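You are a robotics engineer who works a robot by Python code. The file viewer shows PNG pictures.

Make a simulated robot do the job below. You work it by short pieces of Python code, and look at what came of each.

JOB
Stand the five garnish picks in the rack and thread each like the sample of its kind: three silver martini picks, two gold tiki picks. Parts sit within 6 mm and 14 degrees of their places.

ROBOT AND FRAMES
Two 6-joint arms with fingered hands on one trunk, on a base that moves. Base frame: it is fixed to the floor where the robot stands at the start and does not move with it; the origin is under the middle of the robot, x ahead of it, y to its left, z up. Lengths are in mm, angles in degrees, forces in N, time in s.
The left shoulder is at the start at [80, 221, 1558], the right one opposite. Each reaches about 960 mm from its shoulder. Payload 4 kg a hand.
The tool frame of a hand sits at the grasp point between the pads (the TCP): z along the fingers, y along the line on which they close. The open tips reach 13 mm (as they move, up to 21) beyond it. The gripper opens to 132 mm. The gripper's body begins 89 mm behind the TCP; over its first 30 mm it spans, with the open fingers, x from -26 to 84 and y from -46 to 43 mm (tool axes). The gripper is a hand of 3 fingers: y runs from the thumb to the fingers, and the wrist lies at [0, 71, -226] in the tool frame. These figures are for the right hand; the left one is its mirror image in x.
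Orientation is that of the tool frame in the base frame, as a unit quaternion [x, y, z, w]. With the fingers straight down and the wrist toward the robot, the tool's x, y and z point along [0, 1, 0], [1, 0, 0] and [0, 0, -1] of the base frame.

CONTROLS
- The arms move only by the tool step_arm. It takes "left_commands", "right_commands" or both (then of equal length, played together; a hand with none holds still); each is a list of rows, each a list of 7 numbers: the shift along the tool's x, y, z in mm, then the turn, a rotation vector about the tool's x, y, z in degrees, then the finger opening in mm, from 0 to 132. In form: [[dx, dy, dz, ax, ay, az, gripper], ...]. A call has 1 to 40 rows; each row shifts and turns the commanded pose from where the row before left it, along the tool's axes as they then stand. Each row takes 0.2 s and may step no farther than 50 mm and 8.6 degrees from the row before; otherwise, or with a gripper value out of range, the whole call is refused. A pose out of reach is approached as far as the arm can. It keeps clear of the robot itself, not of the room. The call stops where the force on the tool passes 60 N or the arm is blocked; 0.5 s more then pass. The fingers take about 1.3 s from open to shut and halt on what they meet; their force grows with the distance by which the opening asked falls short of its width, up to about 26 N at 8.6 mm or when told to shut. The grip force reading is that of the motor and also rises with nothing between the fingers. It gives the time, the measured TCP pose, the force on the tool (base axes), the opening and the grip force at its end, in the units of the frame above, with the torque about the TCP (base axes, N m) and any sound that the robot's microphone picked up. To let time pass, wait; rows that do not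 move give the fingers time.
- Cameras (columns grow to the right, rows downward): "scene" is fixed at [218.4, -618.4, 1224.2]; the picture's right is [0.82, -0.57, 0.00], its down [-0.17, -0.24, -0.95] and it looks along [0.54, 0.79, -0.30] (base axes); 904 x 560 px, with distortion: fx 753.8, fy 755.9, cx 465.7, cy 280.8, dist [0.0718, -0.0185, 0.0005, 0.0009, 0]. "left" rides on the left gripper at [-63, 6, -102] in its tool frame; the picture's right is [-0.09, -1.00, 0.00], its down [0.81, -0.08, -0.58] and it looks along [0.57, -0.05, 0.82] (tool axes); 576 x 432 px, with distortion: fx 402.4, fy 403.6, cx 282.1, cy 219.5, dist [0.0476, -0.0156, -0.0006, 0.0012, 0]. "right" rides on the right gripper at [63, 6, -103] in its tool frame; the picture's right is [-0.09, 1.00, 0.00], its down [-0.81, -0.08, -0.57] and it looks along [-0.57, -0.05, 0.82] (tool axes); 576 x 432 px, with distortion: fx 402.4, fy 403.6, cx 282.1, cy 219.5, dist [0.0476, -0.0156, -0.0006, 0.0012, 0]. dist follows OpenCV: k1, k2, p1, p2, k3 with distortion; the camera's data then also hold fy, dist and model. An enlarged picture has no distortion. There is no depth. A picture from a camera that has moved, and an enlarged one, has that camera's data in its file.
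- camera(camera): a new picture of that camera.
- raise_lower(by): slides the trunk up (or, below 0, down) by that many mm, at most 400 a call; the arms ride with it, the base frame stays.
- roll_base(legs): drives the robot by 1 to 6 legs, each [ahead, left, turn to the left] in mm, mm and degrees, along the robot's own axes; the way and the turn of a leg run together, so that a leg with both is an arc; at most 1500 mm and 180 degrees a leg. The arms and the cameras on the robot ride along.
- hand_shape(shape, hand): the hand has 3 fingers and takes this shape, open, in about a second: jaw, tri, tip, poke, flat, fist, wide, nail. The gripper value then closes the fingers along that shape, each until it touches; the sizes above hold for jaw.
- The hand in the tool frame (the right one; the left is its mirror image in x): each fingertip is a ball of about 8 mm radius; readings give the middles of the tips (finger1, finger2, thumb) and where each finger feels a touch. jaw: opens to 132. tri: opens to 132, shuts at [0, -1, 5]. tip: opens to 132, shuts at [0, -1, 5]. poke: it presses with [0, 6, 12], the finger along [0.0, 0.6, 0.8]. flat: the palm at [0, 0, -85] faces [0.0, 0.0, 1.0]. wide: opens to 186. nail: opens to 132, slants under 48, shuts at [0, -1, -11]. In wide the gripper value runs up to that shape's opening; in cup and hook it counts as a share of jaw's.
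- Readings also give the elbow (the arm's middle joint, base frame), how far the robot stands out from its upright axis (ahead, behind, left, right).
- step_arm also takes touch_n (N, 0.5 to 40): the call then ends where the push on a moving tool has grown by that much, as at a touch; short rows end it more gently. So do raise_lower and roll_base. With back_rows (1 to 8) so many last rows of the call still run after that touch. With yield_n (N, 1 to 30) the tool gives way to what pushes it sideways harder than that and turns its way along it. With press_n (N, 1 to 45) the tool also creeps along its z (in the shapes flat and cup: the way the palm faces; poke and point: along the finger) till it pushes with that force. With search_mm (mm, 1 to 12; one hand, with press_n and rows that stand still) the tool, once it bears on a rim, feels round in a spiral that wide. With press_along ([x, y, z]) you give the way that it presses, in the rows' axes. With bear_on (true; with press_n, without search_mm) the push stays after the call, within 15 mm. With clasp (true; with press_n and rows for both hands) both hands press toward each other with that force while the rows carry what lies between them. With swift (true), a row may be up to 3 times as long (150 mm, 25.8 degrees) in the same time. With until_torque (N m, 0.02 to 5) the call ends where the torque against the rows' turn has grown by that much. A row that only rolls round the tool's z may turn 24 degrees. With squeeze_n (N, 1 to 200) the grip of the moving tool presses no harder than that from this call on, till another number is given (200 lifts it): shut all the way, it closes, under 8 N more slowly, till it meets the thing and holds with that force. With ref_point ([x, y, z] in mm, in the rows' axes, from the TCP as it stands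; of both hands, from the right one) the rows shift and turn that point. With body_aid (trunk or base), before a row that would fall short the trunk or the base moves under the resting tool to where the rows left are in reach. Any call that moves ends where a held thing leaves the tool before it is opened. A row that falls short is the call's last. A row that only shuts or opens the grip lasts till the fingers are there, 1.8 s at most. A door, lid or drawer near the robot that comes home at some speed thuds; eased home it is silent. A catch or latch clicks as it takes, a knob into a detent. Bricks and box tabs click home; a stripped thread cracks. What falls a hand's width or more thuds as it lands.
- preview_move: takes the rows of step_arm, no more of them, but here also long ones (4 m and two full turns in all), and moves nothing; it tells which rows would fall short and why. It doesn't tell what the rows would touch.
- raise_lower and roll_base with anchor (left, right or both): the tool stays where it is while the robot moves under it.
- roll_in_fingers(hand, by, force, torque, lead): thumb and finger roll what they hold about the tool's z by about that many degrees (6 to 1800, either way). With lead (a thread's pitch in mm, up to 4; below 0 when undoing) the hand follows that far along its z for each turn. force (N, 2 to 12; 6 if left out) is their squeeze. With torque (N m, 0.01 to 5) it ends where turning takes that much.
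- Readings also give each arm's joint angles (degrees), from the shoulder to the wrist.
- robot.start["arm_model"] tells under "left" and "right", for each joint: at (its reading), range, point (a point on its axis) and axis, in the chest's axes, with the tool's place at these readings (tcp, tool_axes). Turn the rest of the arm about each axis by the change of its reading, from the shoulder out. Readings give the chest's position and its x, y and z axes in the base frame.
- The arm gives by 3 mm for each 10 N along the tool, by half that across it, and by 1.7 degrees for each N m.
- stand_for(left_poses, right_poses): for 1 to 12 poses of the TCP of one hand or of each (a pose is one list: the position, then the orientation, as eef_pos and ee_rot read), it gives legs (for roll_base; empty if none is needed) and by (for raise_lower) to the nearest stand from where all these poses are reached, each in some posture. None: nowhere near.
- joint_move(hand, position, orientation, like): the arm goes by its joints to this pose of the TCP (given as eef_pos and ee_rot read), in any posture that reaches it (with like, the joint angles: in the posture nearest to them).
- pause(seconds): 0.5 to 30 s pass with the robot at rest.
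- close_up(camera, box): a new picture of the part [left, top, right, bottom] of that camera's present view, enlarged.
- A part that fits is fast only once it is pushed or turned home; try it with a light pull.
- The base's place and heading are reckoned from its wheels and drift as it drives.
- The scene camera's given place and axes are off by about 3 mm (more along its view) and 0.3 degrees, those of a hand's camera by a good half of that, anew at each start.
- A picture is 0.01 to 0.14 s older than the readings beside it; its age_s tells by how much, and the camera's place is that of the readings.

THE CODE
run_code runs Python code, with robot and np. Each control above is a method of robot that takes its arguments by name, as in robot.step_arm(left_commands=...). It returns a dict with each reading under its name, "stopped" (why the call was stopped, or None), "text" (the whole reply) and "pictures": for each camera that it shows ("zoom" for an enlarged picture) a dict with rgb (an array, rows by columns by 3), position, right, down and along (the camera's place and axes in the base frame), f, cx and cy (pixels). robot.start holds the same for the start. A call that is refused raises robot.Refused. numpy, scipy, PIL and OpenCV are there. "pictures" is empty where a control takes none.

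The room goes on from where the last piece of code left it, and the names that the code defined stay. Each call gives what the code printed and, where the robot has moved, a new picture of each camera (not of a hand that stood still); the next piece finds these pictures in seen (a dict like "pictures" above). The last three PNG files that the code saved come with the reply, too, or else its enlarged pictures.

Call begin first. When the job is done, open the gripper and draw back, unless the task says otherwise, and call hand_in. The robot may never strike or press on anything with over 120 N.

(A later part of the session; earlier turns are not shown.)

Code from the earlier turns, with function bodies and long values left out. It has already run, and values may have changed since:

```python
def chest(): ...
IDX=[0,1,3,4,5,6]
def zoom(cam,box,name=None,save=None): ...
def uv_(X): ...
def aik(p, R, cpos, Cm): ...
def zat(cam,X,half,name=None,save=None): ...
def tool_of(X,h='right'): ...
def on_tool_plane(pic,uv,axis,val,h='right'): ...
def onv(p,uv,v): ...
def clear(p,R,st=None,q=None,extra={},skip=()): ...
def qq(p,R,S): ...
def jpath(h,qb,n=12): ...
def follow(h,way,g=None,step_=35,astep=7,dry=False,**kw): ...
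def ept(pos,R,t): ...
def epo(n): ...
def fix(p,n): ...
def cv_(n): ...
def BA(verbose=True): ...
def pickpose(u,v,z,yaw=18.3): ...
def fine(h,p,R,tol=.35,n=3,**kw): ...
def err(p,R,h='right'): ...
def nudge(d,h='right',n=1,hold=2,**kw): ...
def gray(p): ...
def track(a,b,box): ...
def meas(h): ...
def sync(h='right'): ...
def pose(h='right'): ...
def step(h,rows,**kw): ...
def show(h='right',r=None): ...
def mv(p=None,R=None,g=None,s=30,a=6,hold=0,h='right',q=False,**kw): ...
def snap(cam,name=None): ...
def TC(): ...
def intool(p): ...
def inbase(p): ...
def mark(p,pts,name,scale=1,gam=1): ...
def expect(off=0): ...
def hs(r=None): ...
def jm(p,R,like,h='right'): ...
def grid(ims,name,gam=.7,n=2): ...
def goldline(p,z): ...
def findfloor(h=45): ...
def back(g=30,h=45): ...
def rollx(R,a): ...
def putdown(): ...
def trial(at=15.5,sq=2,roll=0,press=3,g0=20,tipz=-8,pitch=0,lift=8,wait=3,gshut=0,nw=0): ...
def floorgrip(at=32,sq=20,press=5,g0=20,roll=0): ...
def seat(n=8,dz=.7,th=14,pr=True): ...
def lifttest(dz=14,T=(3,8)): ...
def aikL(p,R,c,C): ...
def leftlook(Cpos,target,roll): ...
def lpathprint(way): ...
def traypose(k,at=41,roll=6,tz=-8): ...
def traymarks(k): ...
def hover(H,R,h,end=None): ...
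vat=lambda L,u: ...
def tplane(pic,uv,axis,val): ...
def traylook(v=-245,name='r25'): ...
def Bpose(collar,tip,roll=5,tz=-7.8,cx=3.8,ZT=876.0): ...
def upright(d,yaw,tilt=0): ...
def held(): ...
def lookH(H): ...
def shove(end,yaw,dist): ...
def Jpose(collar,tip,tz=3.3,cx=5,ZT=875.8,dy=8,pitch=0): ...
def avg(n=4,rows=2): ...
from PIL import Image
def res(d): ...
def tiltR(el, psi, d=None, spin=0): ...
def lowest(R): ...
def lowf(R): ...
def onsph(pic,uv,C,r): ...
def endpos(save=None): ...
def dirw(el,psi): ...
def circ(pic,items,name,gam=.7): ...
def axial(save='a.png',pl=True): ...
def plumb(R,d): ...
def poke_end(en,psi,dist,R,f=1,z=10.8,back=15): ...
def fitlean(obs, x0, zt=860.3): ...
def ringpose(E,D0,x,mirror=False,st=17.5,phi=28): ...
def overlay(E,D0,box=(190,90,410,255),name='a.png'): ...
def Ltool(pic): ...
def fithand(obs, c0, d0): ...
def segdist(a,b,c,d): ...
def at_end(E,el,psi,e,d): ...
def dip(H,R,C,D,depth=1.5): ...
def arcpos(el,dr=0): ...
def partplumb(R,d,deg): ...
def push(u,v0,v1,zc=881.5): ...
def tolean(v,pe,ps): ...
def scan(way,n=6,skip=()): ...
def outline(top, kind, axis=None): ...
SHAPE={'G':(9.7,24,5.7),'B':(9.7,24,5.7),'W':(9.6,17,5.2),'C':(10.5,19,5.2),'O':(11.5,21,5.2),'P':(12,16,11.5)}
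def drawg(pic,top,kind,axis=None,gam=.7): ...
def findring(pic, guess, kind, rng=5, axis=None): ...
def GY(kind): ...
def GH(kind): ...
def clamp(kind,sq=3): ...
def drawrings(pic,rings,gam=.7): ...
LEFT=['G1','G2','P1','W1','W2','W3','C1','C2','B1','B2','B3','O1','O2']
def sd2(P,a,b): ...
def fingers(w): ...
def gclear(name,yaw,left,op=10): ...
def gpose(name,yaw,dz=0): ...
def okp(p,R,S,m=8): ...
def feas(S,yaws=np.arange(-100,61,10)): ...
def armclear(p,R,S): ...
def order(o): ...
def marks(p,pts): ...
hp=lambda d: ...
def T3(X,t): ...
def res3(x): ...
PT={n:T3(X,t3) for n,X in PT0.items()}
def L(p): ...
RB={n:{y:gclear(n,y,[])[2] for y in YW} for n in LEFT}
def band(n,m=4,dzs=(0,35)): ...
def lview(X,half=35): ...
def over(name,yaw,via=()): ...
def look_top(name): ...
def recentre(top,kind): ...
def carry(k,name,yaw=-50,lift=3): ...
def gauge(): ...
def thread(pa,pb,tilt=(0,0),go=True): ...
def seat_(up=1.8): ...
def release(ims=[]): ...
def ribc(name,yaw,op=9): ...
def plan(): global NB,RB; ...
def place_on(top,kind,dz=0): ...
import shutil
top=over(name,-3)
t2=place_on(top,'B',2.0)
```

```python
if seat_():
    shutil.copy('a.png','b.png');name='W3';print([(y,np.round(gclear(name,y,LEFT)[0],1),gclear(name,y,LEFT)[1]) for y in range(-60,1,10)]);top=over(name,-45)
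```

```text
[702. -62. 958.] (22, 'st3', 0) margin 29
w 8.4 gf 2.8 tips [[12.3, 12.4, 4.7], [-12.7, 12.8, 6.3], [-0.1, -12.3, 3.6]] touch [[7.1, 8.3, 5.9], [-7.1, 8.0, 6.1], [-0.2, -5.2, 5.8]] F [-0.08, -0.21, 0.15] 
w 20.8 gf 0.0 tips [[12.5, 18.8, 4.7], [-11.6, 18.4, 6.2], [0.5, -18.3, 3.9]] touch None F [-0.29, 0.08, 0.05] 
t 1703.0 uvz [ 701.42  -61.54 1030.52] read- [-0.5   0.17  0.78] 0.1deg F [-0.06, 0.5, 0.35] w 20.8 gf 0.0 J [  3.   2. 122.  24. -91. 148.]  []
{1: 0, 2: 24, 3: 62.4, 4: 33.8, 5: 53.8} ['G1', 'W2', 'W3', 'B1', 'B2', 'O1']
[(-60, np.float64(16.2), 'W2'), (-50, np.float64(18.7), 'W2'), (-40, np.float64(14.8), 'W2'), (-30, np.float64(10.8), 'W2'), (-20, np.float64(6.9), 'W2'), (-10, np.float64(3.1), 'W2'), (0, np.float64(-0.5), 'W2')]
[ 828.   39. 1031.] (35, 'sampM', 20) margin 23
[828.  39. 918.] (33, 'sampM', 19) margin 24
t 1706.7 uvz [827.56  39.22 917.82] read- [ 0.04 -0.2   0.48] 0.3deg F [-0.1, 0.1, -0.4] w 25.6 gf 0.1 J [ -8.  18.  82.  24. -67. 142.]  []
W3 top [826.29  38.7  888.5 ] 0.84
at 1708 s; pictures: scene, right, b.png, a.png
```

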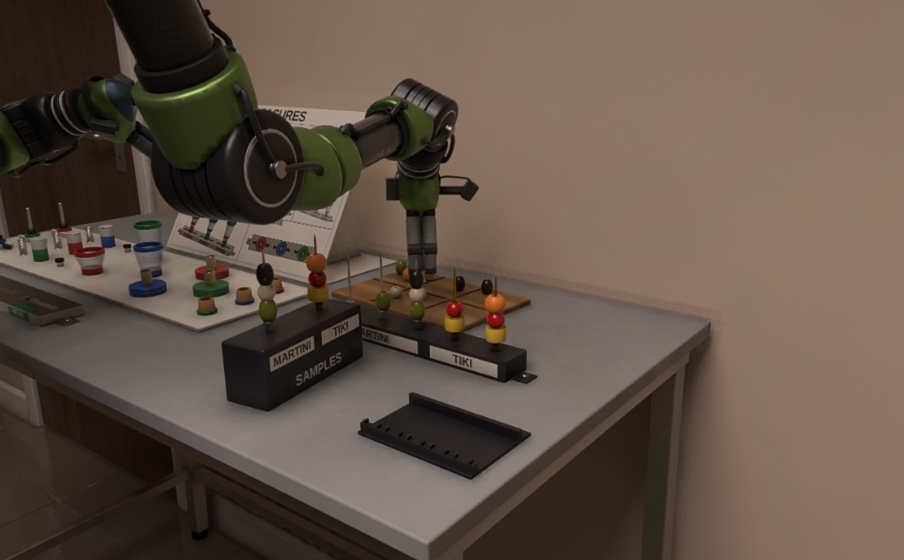

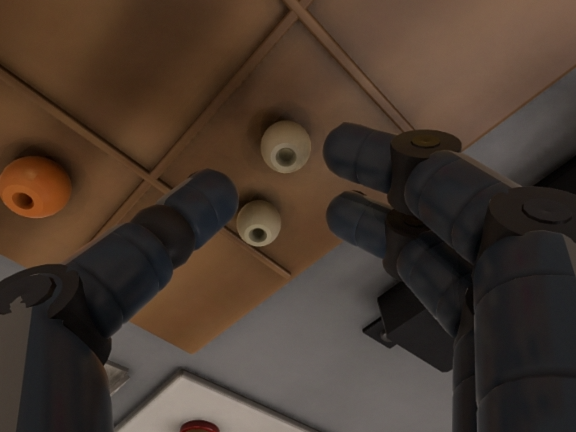

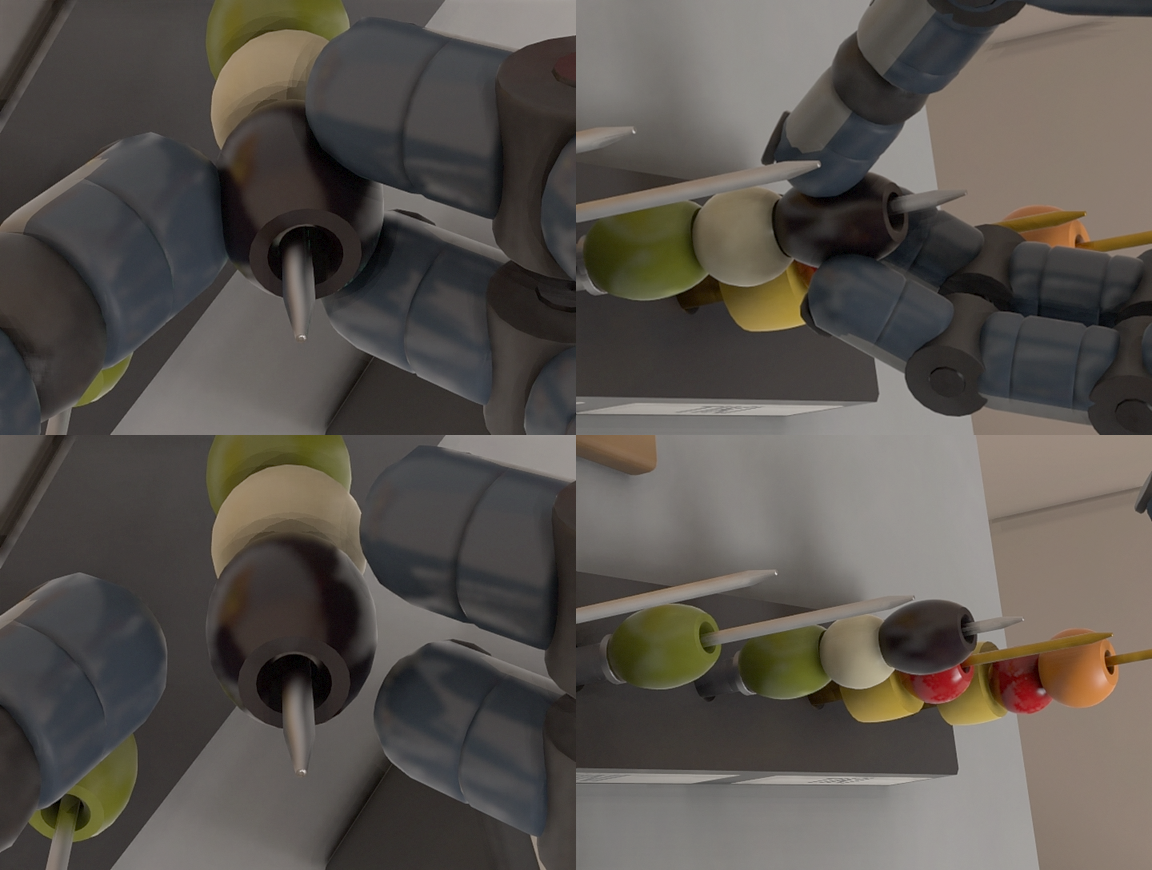

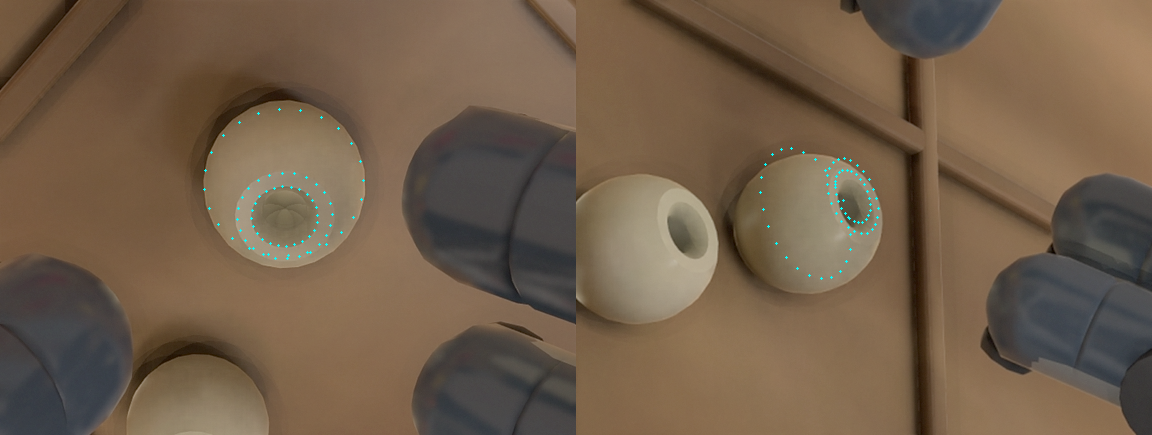

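```python
t2=place_on(top,'W',0);show()
if t2 is not None: print(clamp('W'))
```

```text
recentre [-0.8 -0.2  0. ] 0.85
recentre [ 0.4 -0.1 -0. ] 0.88
t 1712.5 uvz [828.22  40.65 885.42] read- [ 0.81 -0.52 -0.22] 0.2deg F [0.5, 0.02, 0.08] w 25.6 gf 0.1 J [ -8.  18.  77.  25. -62. 140.]  []
w 9.5 gf 3.3 tips [[12.0, 13.4, 5.2], [-11.5, 12.5, 4.4], [0.2, -12.1, 3.8]] touch [[7.3, 8.5, 5.7], [-6.5, 8.9, 6.0], [-0.5, -5.3, 4.7]] F [0.06, 0.0, 0.31] 
w 9.4 gf 3.1 tips [[12.0, 13.4, 5.2], [-11.5, 12.5, 4.4], [0.2, -12.1, 3.8]] touch [[7.3, 8.3, 6.0], [-5.5, 8.3, 5.6], [-1.5, -4.6, 4.9]] F [0.11, -0.52, -0.27] 
w 9.4 gf 3.4 tips [[12.0, 13.4, 5.2], [-11.5, 12.5, 4.4], [0.2, -12.1, 3.8]] touch [[7.3, 8.2, 6.8], [-5.1, 9.2, 5.2], [-0.7, -5.1, 5.3]] F [-0.06, -0.1, -0.17] 
True
at 1718 s; pictures: scene, right, a.png
```

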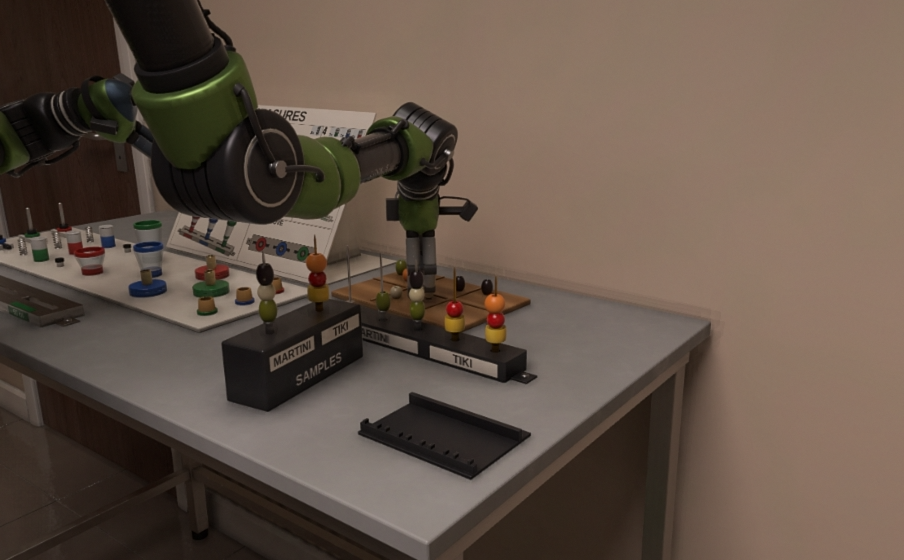

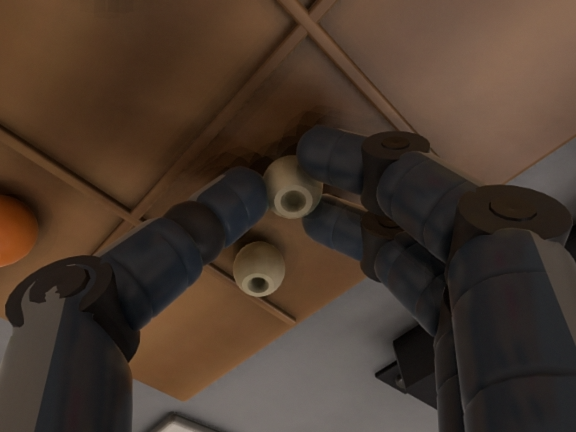

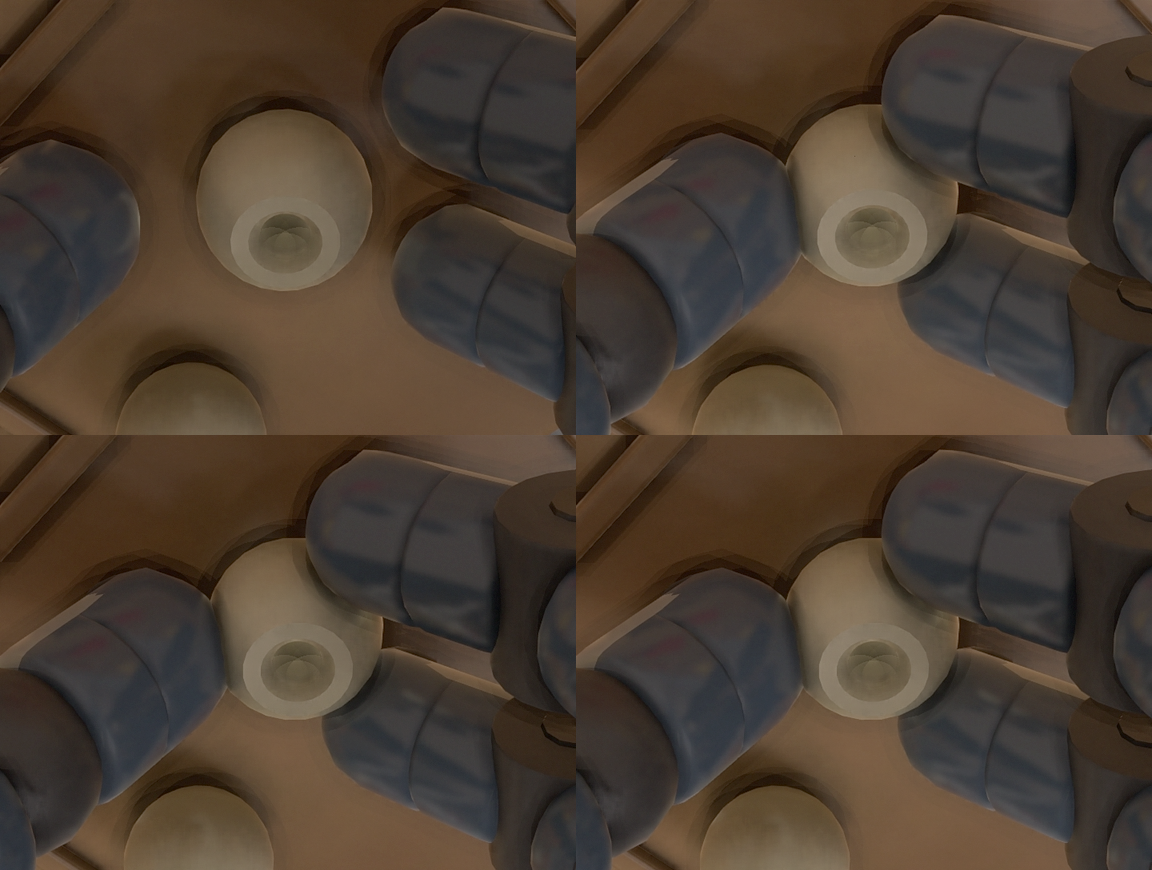

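```python
carry(2,'W3',yaw=-56)
```

```text
in tool [ 1.2  3.2 -3.1] 0.91
[828.  41. 943.] (27, 'board', 0) margin 28
[ 828.   41. 1028.] (33, 'sampM', 20) margin 13
[ 701.   -3. 1028.] (34, 'sampM', 20) margin 12
t 1723.6 uvz [ 701.     -2.05 1028.62] read- [-0.11  0.77  0.48] 0.3deg F [-0.5, -0.6, 0.4] w 9.4 gf 3.0 J [ -7.   2. 122.  16. -86. 158.]  []
w 9.4 gf 3.1 tips [[12.0, 13.4, 5.2], [-11.5, 12.5, 4.4], [0.2, -12.1, 3.8]] touch [[7.6, 8.1, 6.4], [-6.6, 9.5, 6.5], [-1.5, -4.8, 5.1]] F [-0.07, -0.25, -0.09] 
ring px [296.4 291.7] tip px [289.  117.4]
ring px [435.3 192.3] tip px [140. 236.]
top in tool [ 0.7  4.4 -3.2] [1.3 1.3] 1.01 0.98
at 1725 s; pictures: scene, right, a.png
```

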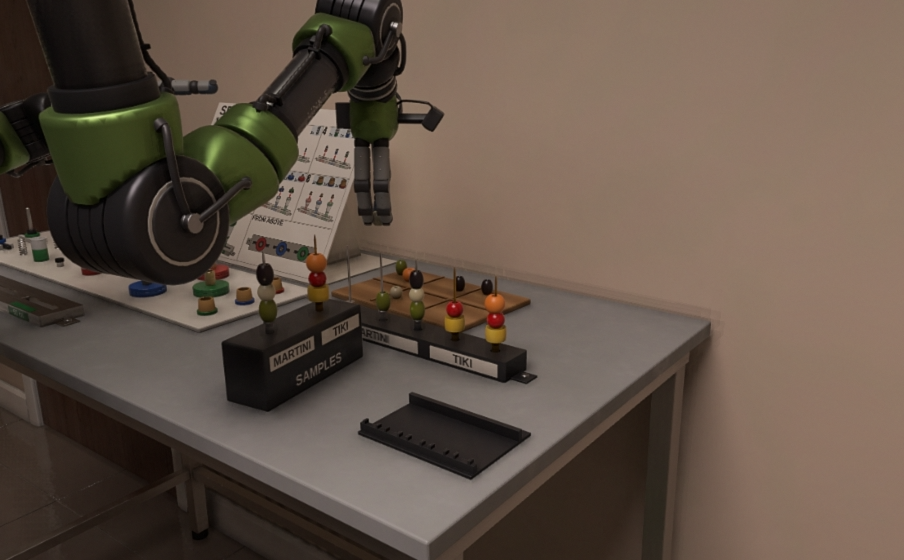

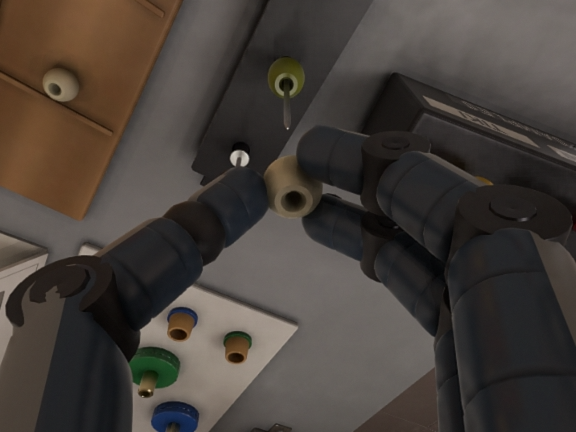

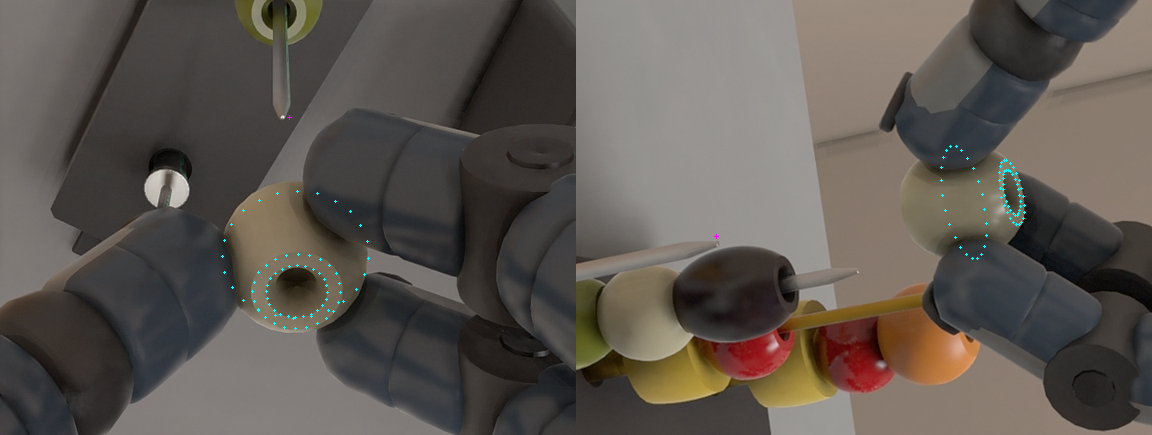

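```python
thread((283,117),(142,244))
```

```text
point [698.8  -5.1 978.9] [1.2 1.2] shift [  1.1  -0.  -52.9] gap 36.4
w 9.4 gf 3.2 tips [[12.0, 13.4, 5.2], [-11.5, 12.5, 4.4], [-0.3, -12.8, 4.3]] touch [[6.9, 8.2, 6.9], [-5.8, 9.0, 6.1], [-0.3, -4.2, 5.4]] F [0.01, 0.05, 0.04] 
w 9.4 gf 2.8 tips [[12.0, 13.4, 5.2], [-11.5, 12.5, 4.4], [-0.3, -12.8, 4.3]] touch [[7.7, 7.8, 6.0], [-6.2, 9.1, 6.7], [-0.7, -5.9, 4.9]] F [0.07, -0.08, 0.2] 
t 1731.3 uvz [702.14  -2.26 966.7 ] read- [-0.25 -0.74  0.4 ] 0.1deg F [0.07, -0.08, 0.2] w 9.4 gf 2.8 J [ -7.  -2. 115.  17. -76. 155.]  []
at 1731 s; pictures: scene, right, a.png
```

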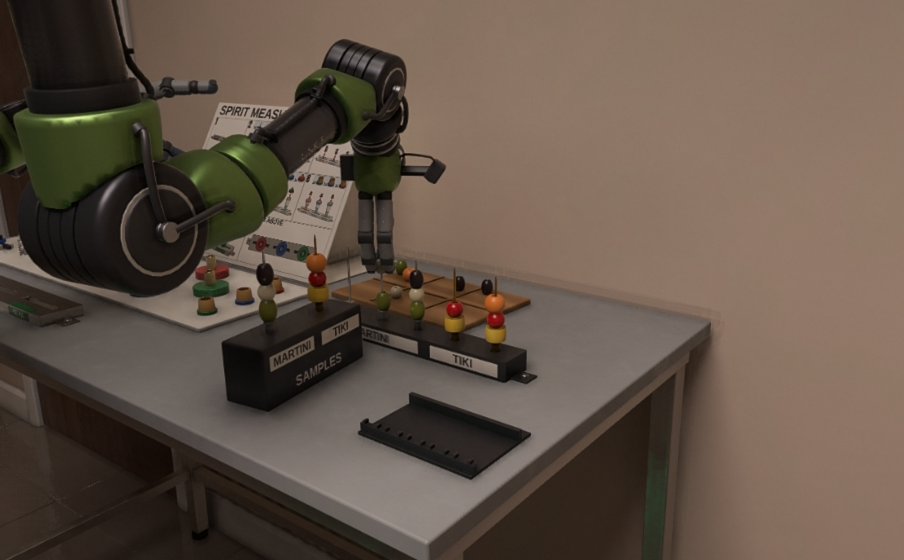

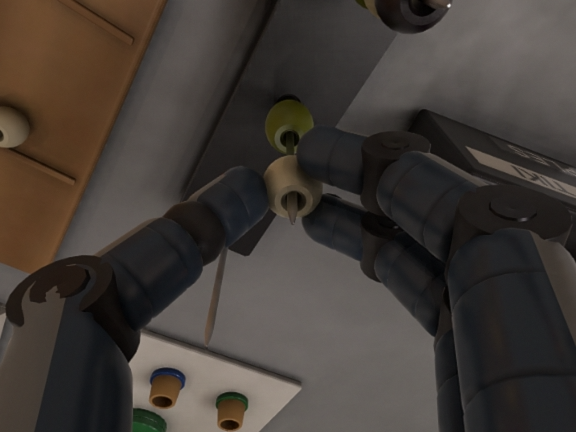

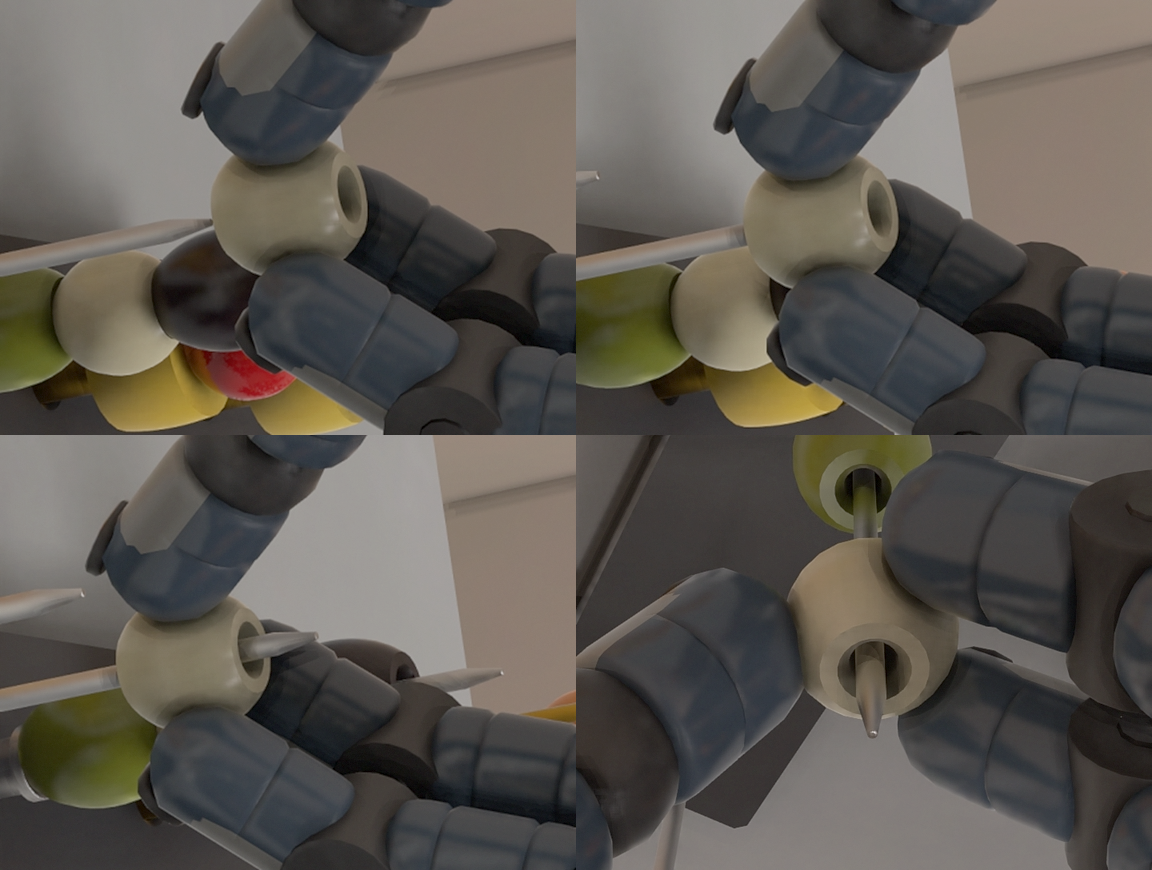

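```python
if seat_():
    print(plan());S=chest()
    for n in ('G1','O1','B1','B2','W2'): print(n,[(y,round(float(gclear(n,y,LEFT)[0]),1),round(float(RB[n][y]))) for y in band(n)])
    print([(y,[np.round(aik(*gpose('O1',y,dz),*S)[0][IDX]) if aik(*gpose('O1',y,dz),*S) else None for dz in (0,)],round(float(gclear('O1',y,LEFT)[0]),1)) for y in (-70,-65,5,10,15)])
```

```text
[702.  -2. 940.] (14, 'st3', 0) margin 17
w 9.4 gf 3.1 tips [[12.0, 13.4, 5.2], [-11.5, 12.5, 4.4], [-0.3, -12.8, 4.3]] touch [[6.8, 7.6, 5.6], [-5.0, 8.9, 6.7], [-1.1, -4.6, 5.0]] F [0.14, 0.36, -0.17] 
w 22.4 gf 0.1 tips [[12.8, 18.5, 5.4], [-12.3, 19.1, 5.6], [-0.4, -20.0, 4.1]] touch None F [0.08, -0.02, 0.15] 
t 1737.5 uvz [ 701.26   -2.05 1029.72] read- [-1.04  0.36 -0.42] 0.1deg F [-0.38, -0.2, -0.04] w 22.3 gf 0.1 J [ -7.   2. 122.  16. -87. 159.]  []
{1: 0, 2: 40.5, 3: 62.4, 4: 33.8, 5: 53.8} ['G1', 'W2', 'B1', 'B2', 'O1']
(('B1', -70, 18.1, 1.7), ('O1', -60, 3.9, 4.2), ('G1', -40, 20.0, 26.2), ('W2', -60, 20.0, 4.0), ('B2', -50, 20.0, 7.4))
G1 [(-60, -5.9, 24), (-55, -6.7, 24), (-50, -6.7, 25), (-45, -6.2, 25), (-40, -5.3, 26), (-35, -3.8, 27), (-30, -1.9, 28), (-25, -3.6, 29)]
O1 [(-60, 3.9, 4), (-55, 1.3, 5), (-50, -1.1, 4), (-45, -3.2, 4), (-40, -5.0, 3), (-35, -6.2, 3), (-30, -6.7, 3), (-25, -6.3, 3), (-20, -5.2, 4), (-15, -3.5, 4), (-10, -1.3, 5), (-5, 1.0, 6), (0, 3.6, 5), (5, 6.0, 5)]
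B1 [(-70, 18.1, 2), (-65, 16.4, 1), (-60, 14.7, 0), (-55, 12.9, 0), (-50, 10.8, 0), (-45, 8.8, 0), (-40, 6.4, 0), (-35, 4.0, 0), (-30, 1.7, 0), (-25, -0.8, 0), (-20, -2.9, 1), (-15, -4.4, 1), (-10, -5.2, 0), (-5, -5.2, 1), (0, -4.3, 0), (5, -2.7, 0), (10, -0.6, 1)]
B2 [(-70, 24.1, 14), (-65, 25.9, 13), (-60, 27.3, 11), (-55, 25.3, 9), (-50, 23.3, 7), (-45, 21.1, 6), (-40, 18.8, 5), (-35, 16.6, 3), (-30, 14.4, 2), (-25, 12.0, 2), (-20, 9.7, 1), (-15, 7.6, 0), (-10, 5.6, 0), (-5, 3.8, 0), (0, 2.4, 0), (5, 1.5, 0)]
W2 [(-60, 35.5, 4), (-55, 35.9, 2), (-50, 36.7, 1), (-45, 37.9, 1), (-40, 39.5, 0), (-35, 41.5, 0), (-30, 43.5, 0), (-25, 45.7, 1), (-20, 48.0, 0), (-15, 50.5, 0), (-10, 53.1, 0), (-5, 55.8, 0), (0, 55.4, 0), (5, 53.0, 0), (10, 50.4, 0), (15, 48.0, 1), (20, 45.9, 1), (25, 44.1, 0), (30, 42.5, 1), (35, 41.4, 0), (40, 40.9, 0), (45, 40.9, 2)]
[(-70, [array([-17.,  32.,  54.,   1., -46., 179.])], 8.8), (-65, [array([-17.,  32.,  54.,   6., -46., 171.])], 6.3), (5, [array([-11.,  53.,  14.,  43., -68.,  81.])], 6.0), (10, [None], 8.5), (15, [None], 11.0)]
at 1737 s; pictures: scene, right, a.png
```

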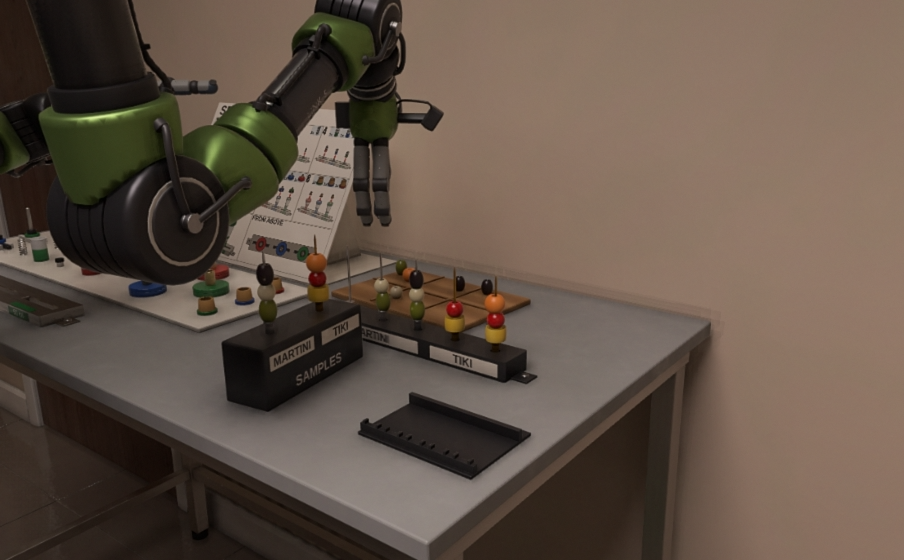

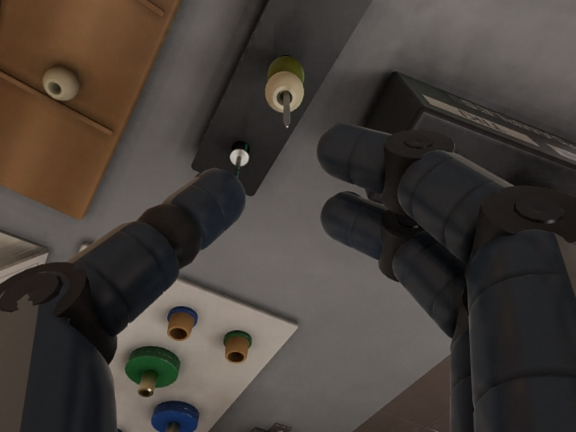

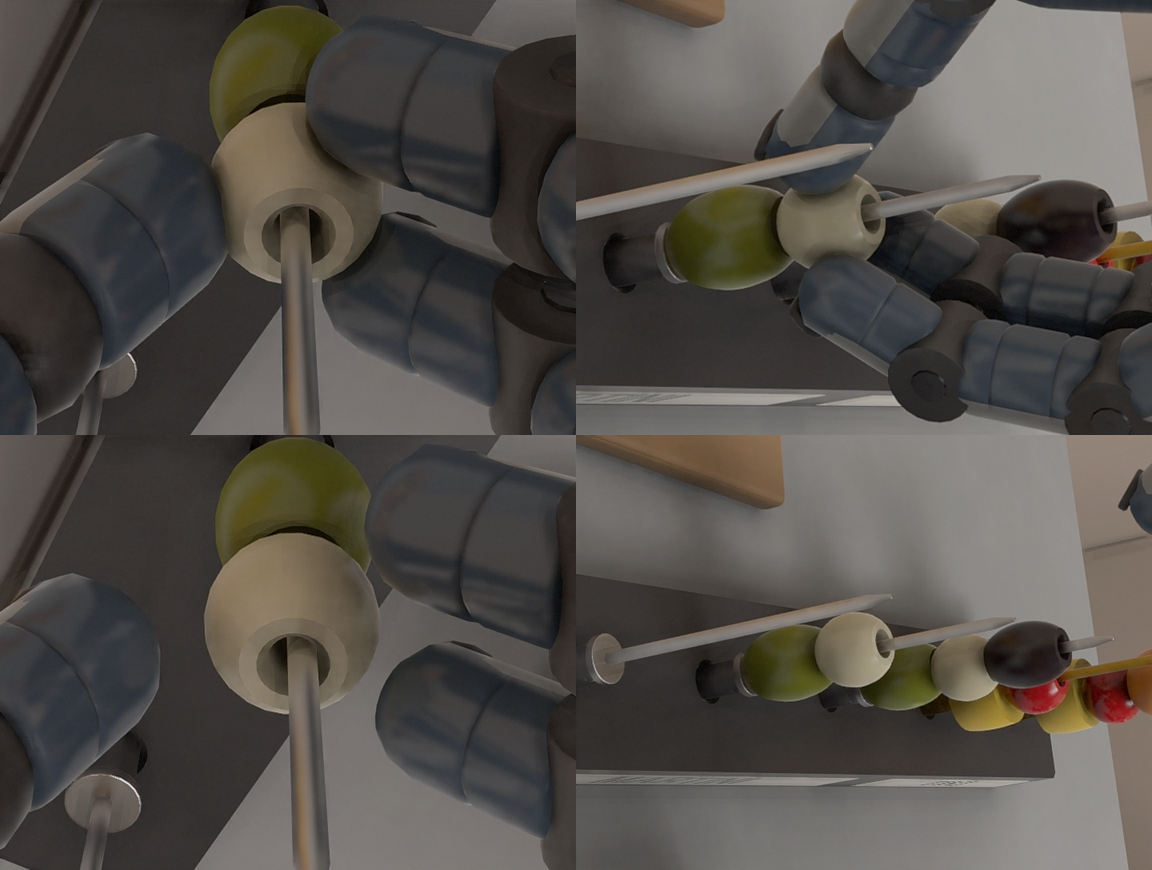

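```python
name='O1';top=over(name,-61.5)
a=inbase(zoom('right',[120,100,400,310]));g1,sc=findring(a,np.array([*PT['G1'][:2],896]),'G',5);print('G1',uv_(g1),sc,'rel in tool',np.round(pose()[1].T@(g1-top),1))
Image.fromarray(drawg(a,g1,'G')).save('b.png')
```

```text
[ 892.  114. 1030.] (33, 'sampM', 20) margin 3
[892. 114. 918.] (48, 'board', 0) margin 3
t 1741.6 uvz [892.01 113.71 917.14] read- [-0.09 -0.39 -0.54] 0.2deg F [0.2, 0.6, -0.6] w 31.7 gf 0.1 J [-16.  30.  62.   8. -54. 167.]  []
O1 top [891.86 115.55 892.  ] 1.09
G1 [909.66 148.28 896.  ] 0.54 rel in tool [-20.3 -31.2  -4.1]
at 1743 s; pictures: scene, right, a.png, b.png
```

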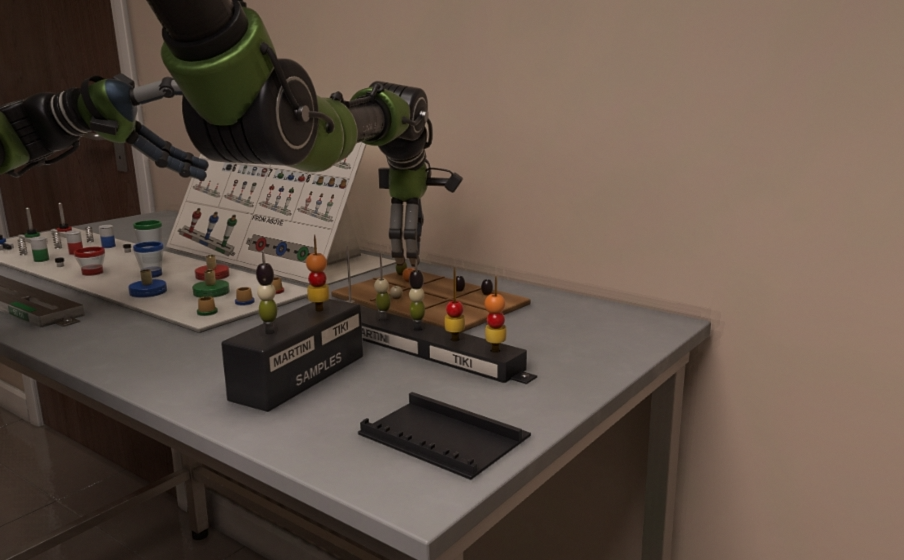

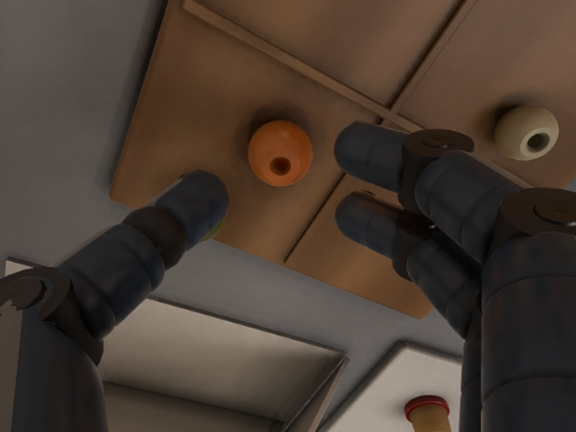

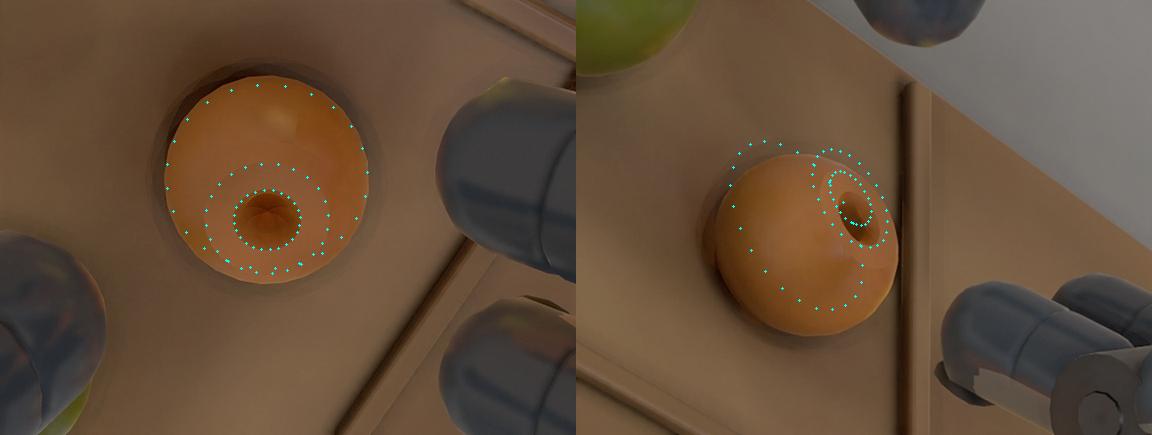

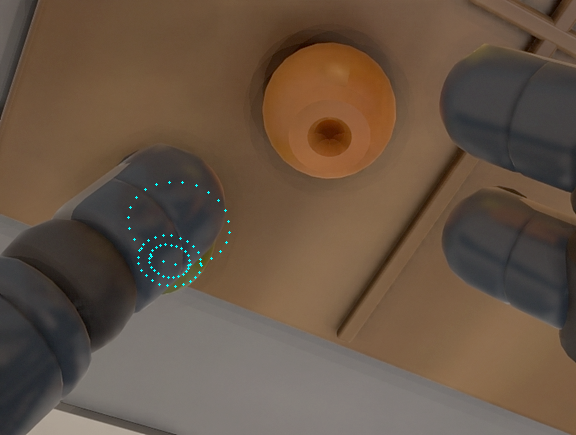

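```python
b=lview((top+PT['G1'])/2,40);o_,s1=findring(b,top,'O',5);g_,s2=findring(b,np.array([*PT['G1'][:2],895.6]),'G',5);R=pose()[1];print(np.round(R.T@(g_-o_),1),s1,s2)
ims=[drawrings(b,[(o_,3.7),(g_,3.7)])]
y,w=GY('O');step('right',[[0,0,0,0,0,0,w+8]]*3)
p=np.array([top[0],top[1],900])-R@[0,y,0];r=mv(p,R,s=3,hold=3,touch_n=1.5,q=True);hs();top=recentre(top,'O')
ims+=[lview((top+PT['G1'])/2,40)['rgb'],zoom('right',[120,100,400,310])['rgb']];grid(ims,'a.png',gam=.8)
```

```text
[-21.5 -34.3  -3.7] 0.99 1.08
w 28.0 gf 0.2 tips [[12.0, 21.5, 5.3], [-12.8, 22.2, 4.9], [-0.1, -23.2, 4.2]] touch None F [-0.21, -0.15, -0.17] 
recentre [-0.   1.3  0. ] 1.14
at 1746 s; pictures: scene, right, a.png
```

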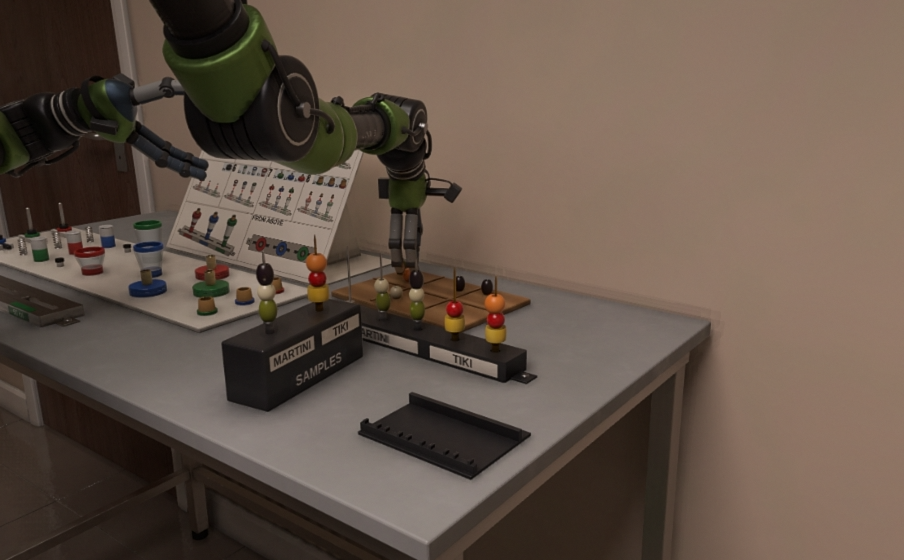

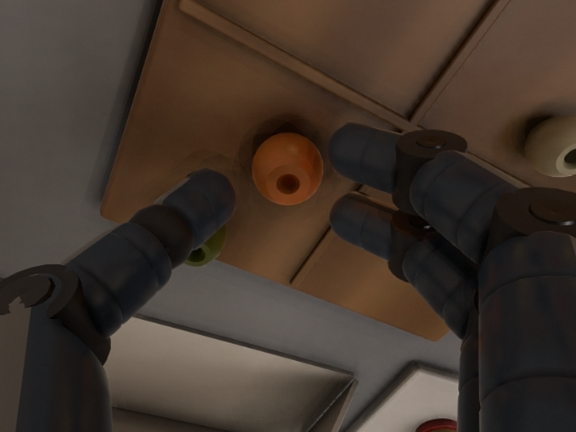

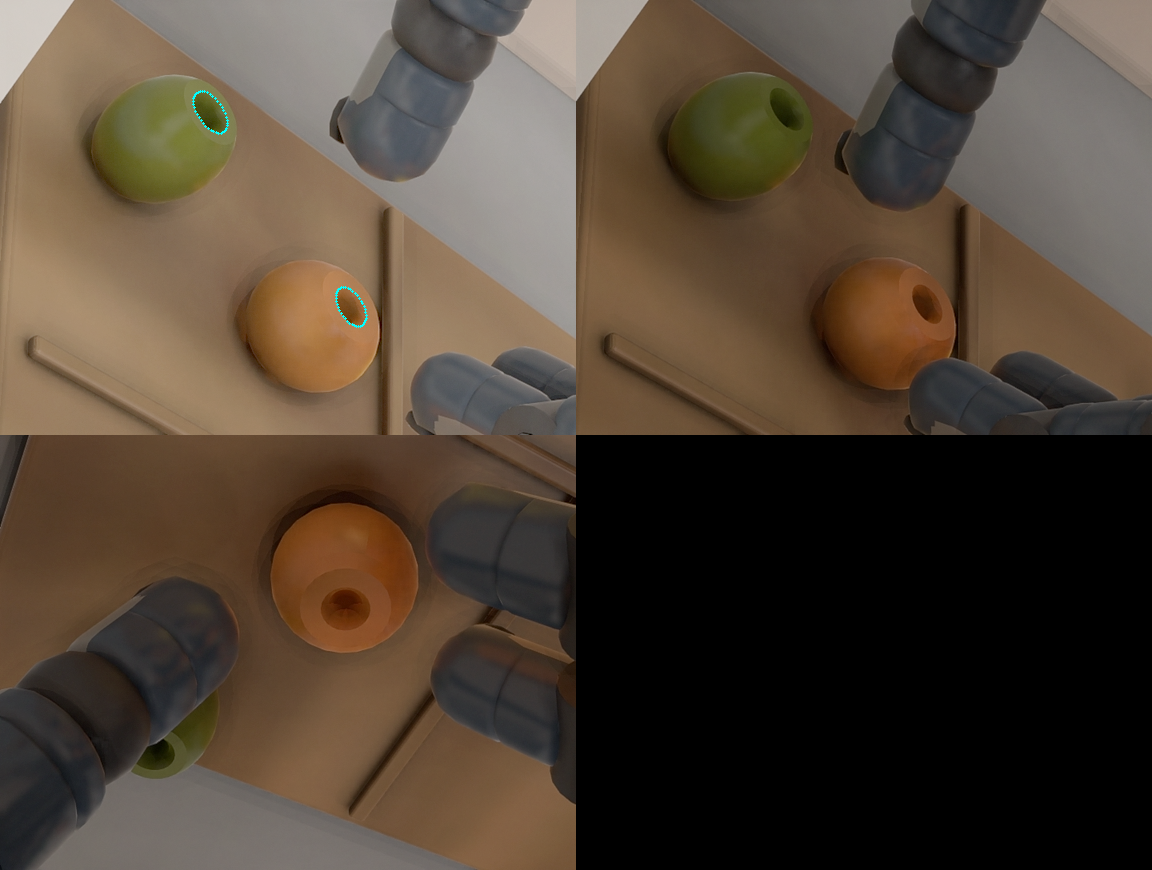

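```python
P,R=pose();r=mv([P[0],P[1],888.4],R,s=2,hold=3,touch_n=1.5,q=True);hs();show()
if not r['stopped'] and not r.get('right_touch'):
    top=recentre(top,'O');print(clamp('O'))
```

```text
w 28.0 gf 0.1 tips [[12.0, 21.5, 5.3], [-12.8, 22.2, 4.9], [-0.1, -23.2, 4.2]] touch None F [-0.09, 0.13, 0.26] 
t 1748.4 uvz [892.41 115.54 888.34] read- [ 0.97  0.56 -0.34] 0.1deg F [-0.09, 0.13, 0.26] w 28.0 gf 0.1 J [-17.  31.  56.   9. -48. 166.]  []
recentre [ 0.6 -0.3 -0. ] 1.09
w 14.7 gf 2.5 tips [[11.7, 13.7, 4.6], [-11.7, 16.9, 4.8], [-0.8, -16.0, 3.7]] touch [[6.9, 8.9, 6.0], [-9.3, 10.7, 7.7], [-2.1, -8.9, 5.9]] F [0.08, 0.23, 0.35] 
w 14.7 gf 3.5 tips [[11.7, 13.7, 4.6], [-12.1, 16.2, 5.2], [-0.8, -16.0, 3.7]] touch [[6.9, 8.2, 5.9], [-9.3, 11.4, 6.5], [-1.4, -8.7, 6.0]] F [0.15, -0.31, -0.22] 
w 14.7 gf 2.9 tips [[11.7, 13.7, 4.6], [-12.1, 16.2, 5.2], [-0.8, -16.0, 3.7]] touch [[6.9, 9.9, 5.8], [-8.7, 10.9, 7.6], [-2.5, -9.9, 5.7]] F [-0.09, -0.04, -0.09] 
True
at 1755 s; pictures: scene, right, a.png
```

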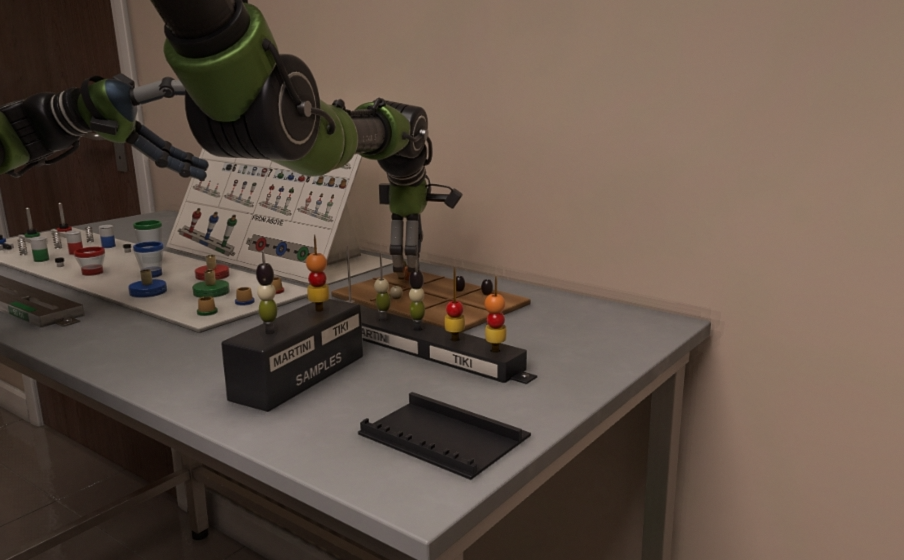

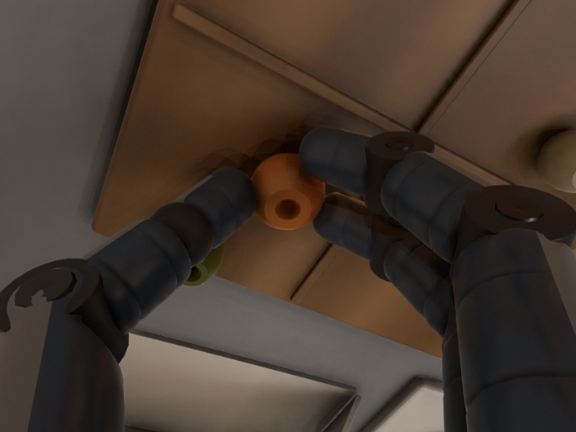

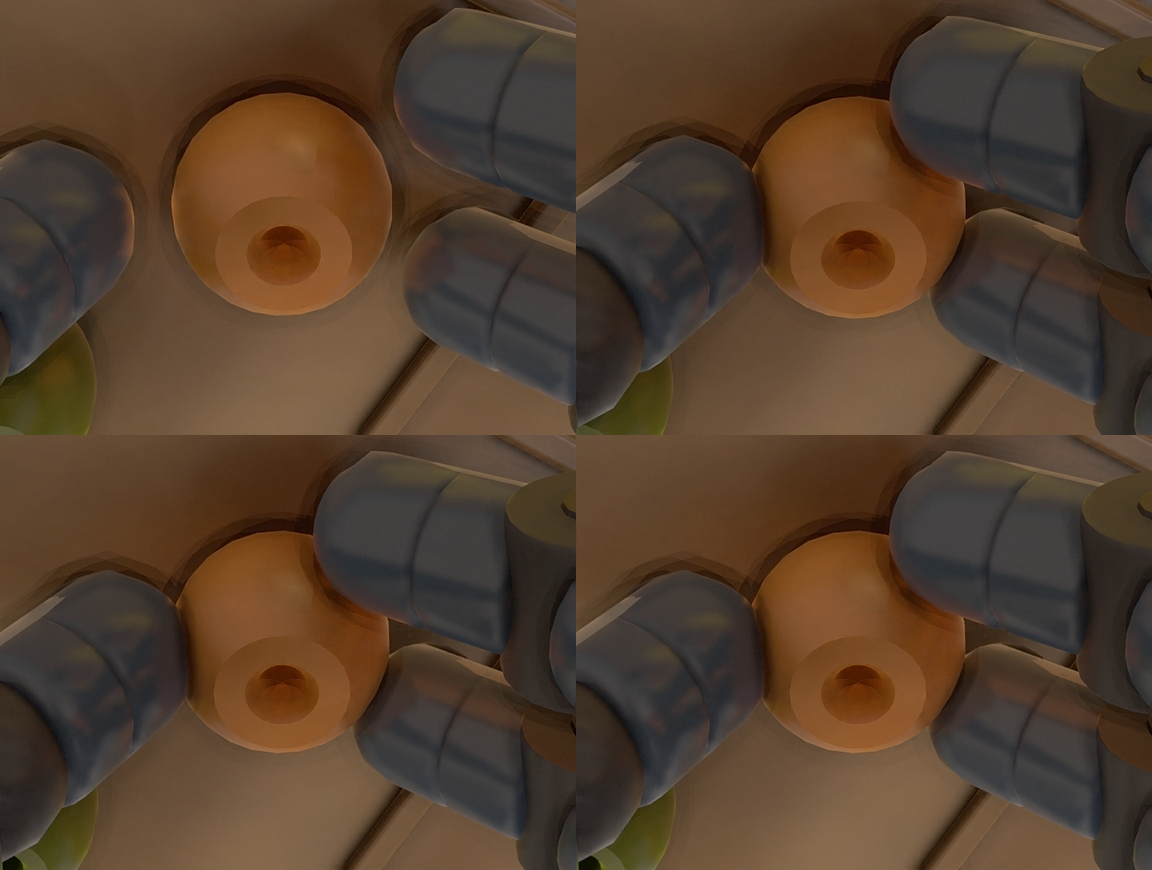

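```python
carry(4,'O1',yaw=-55)
```

```text
in tool [-1.   1.4 -3.7] 1.12
[893. 115. 946.] (31, 'board', 1) margin 4
[ 893.  115. 1031.] (61, 'sampM', 20) margin 5
[ 700. -125. 1031.] (34, 'sampM', 20) margin 12
t 1755.6 uvz [894.83 115.08 907.1 ] read- [0. 0. 0.] 0.0deg F [1.0, 0.3, -0.8] w 2.7 gf 0.0 J [-16.  31.  60.   8. -52. 167.] STOP stopped in row 4 (right hand): the held thing left the tool; the commanded pose is now the measured one []
w 0.1 gf 3.2 tips [[11.9, 5.4, 4.9], [-12.4, 4.9, 5.2], [-0.4, -5.3, 4.4]] touch None F [-0.04, -0.1, -0.11] 
ring px [285.3 299. ] tip px [-14347.4   4753.8]
ring px [-407.7 -557.5] tip px [819.3 789.1]
top in tool [ 1.3  1.9 -4.6] [0. 0.] 0.7 0.0
at 1757 s; pictures: scene, right, a.png
```

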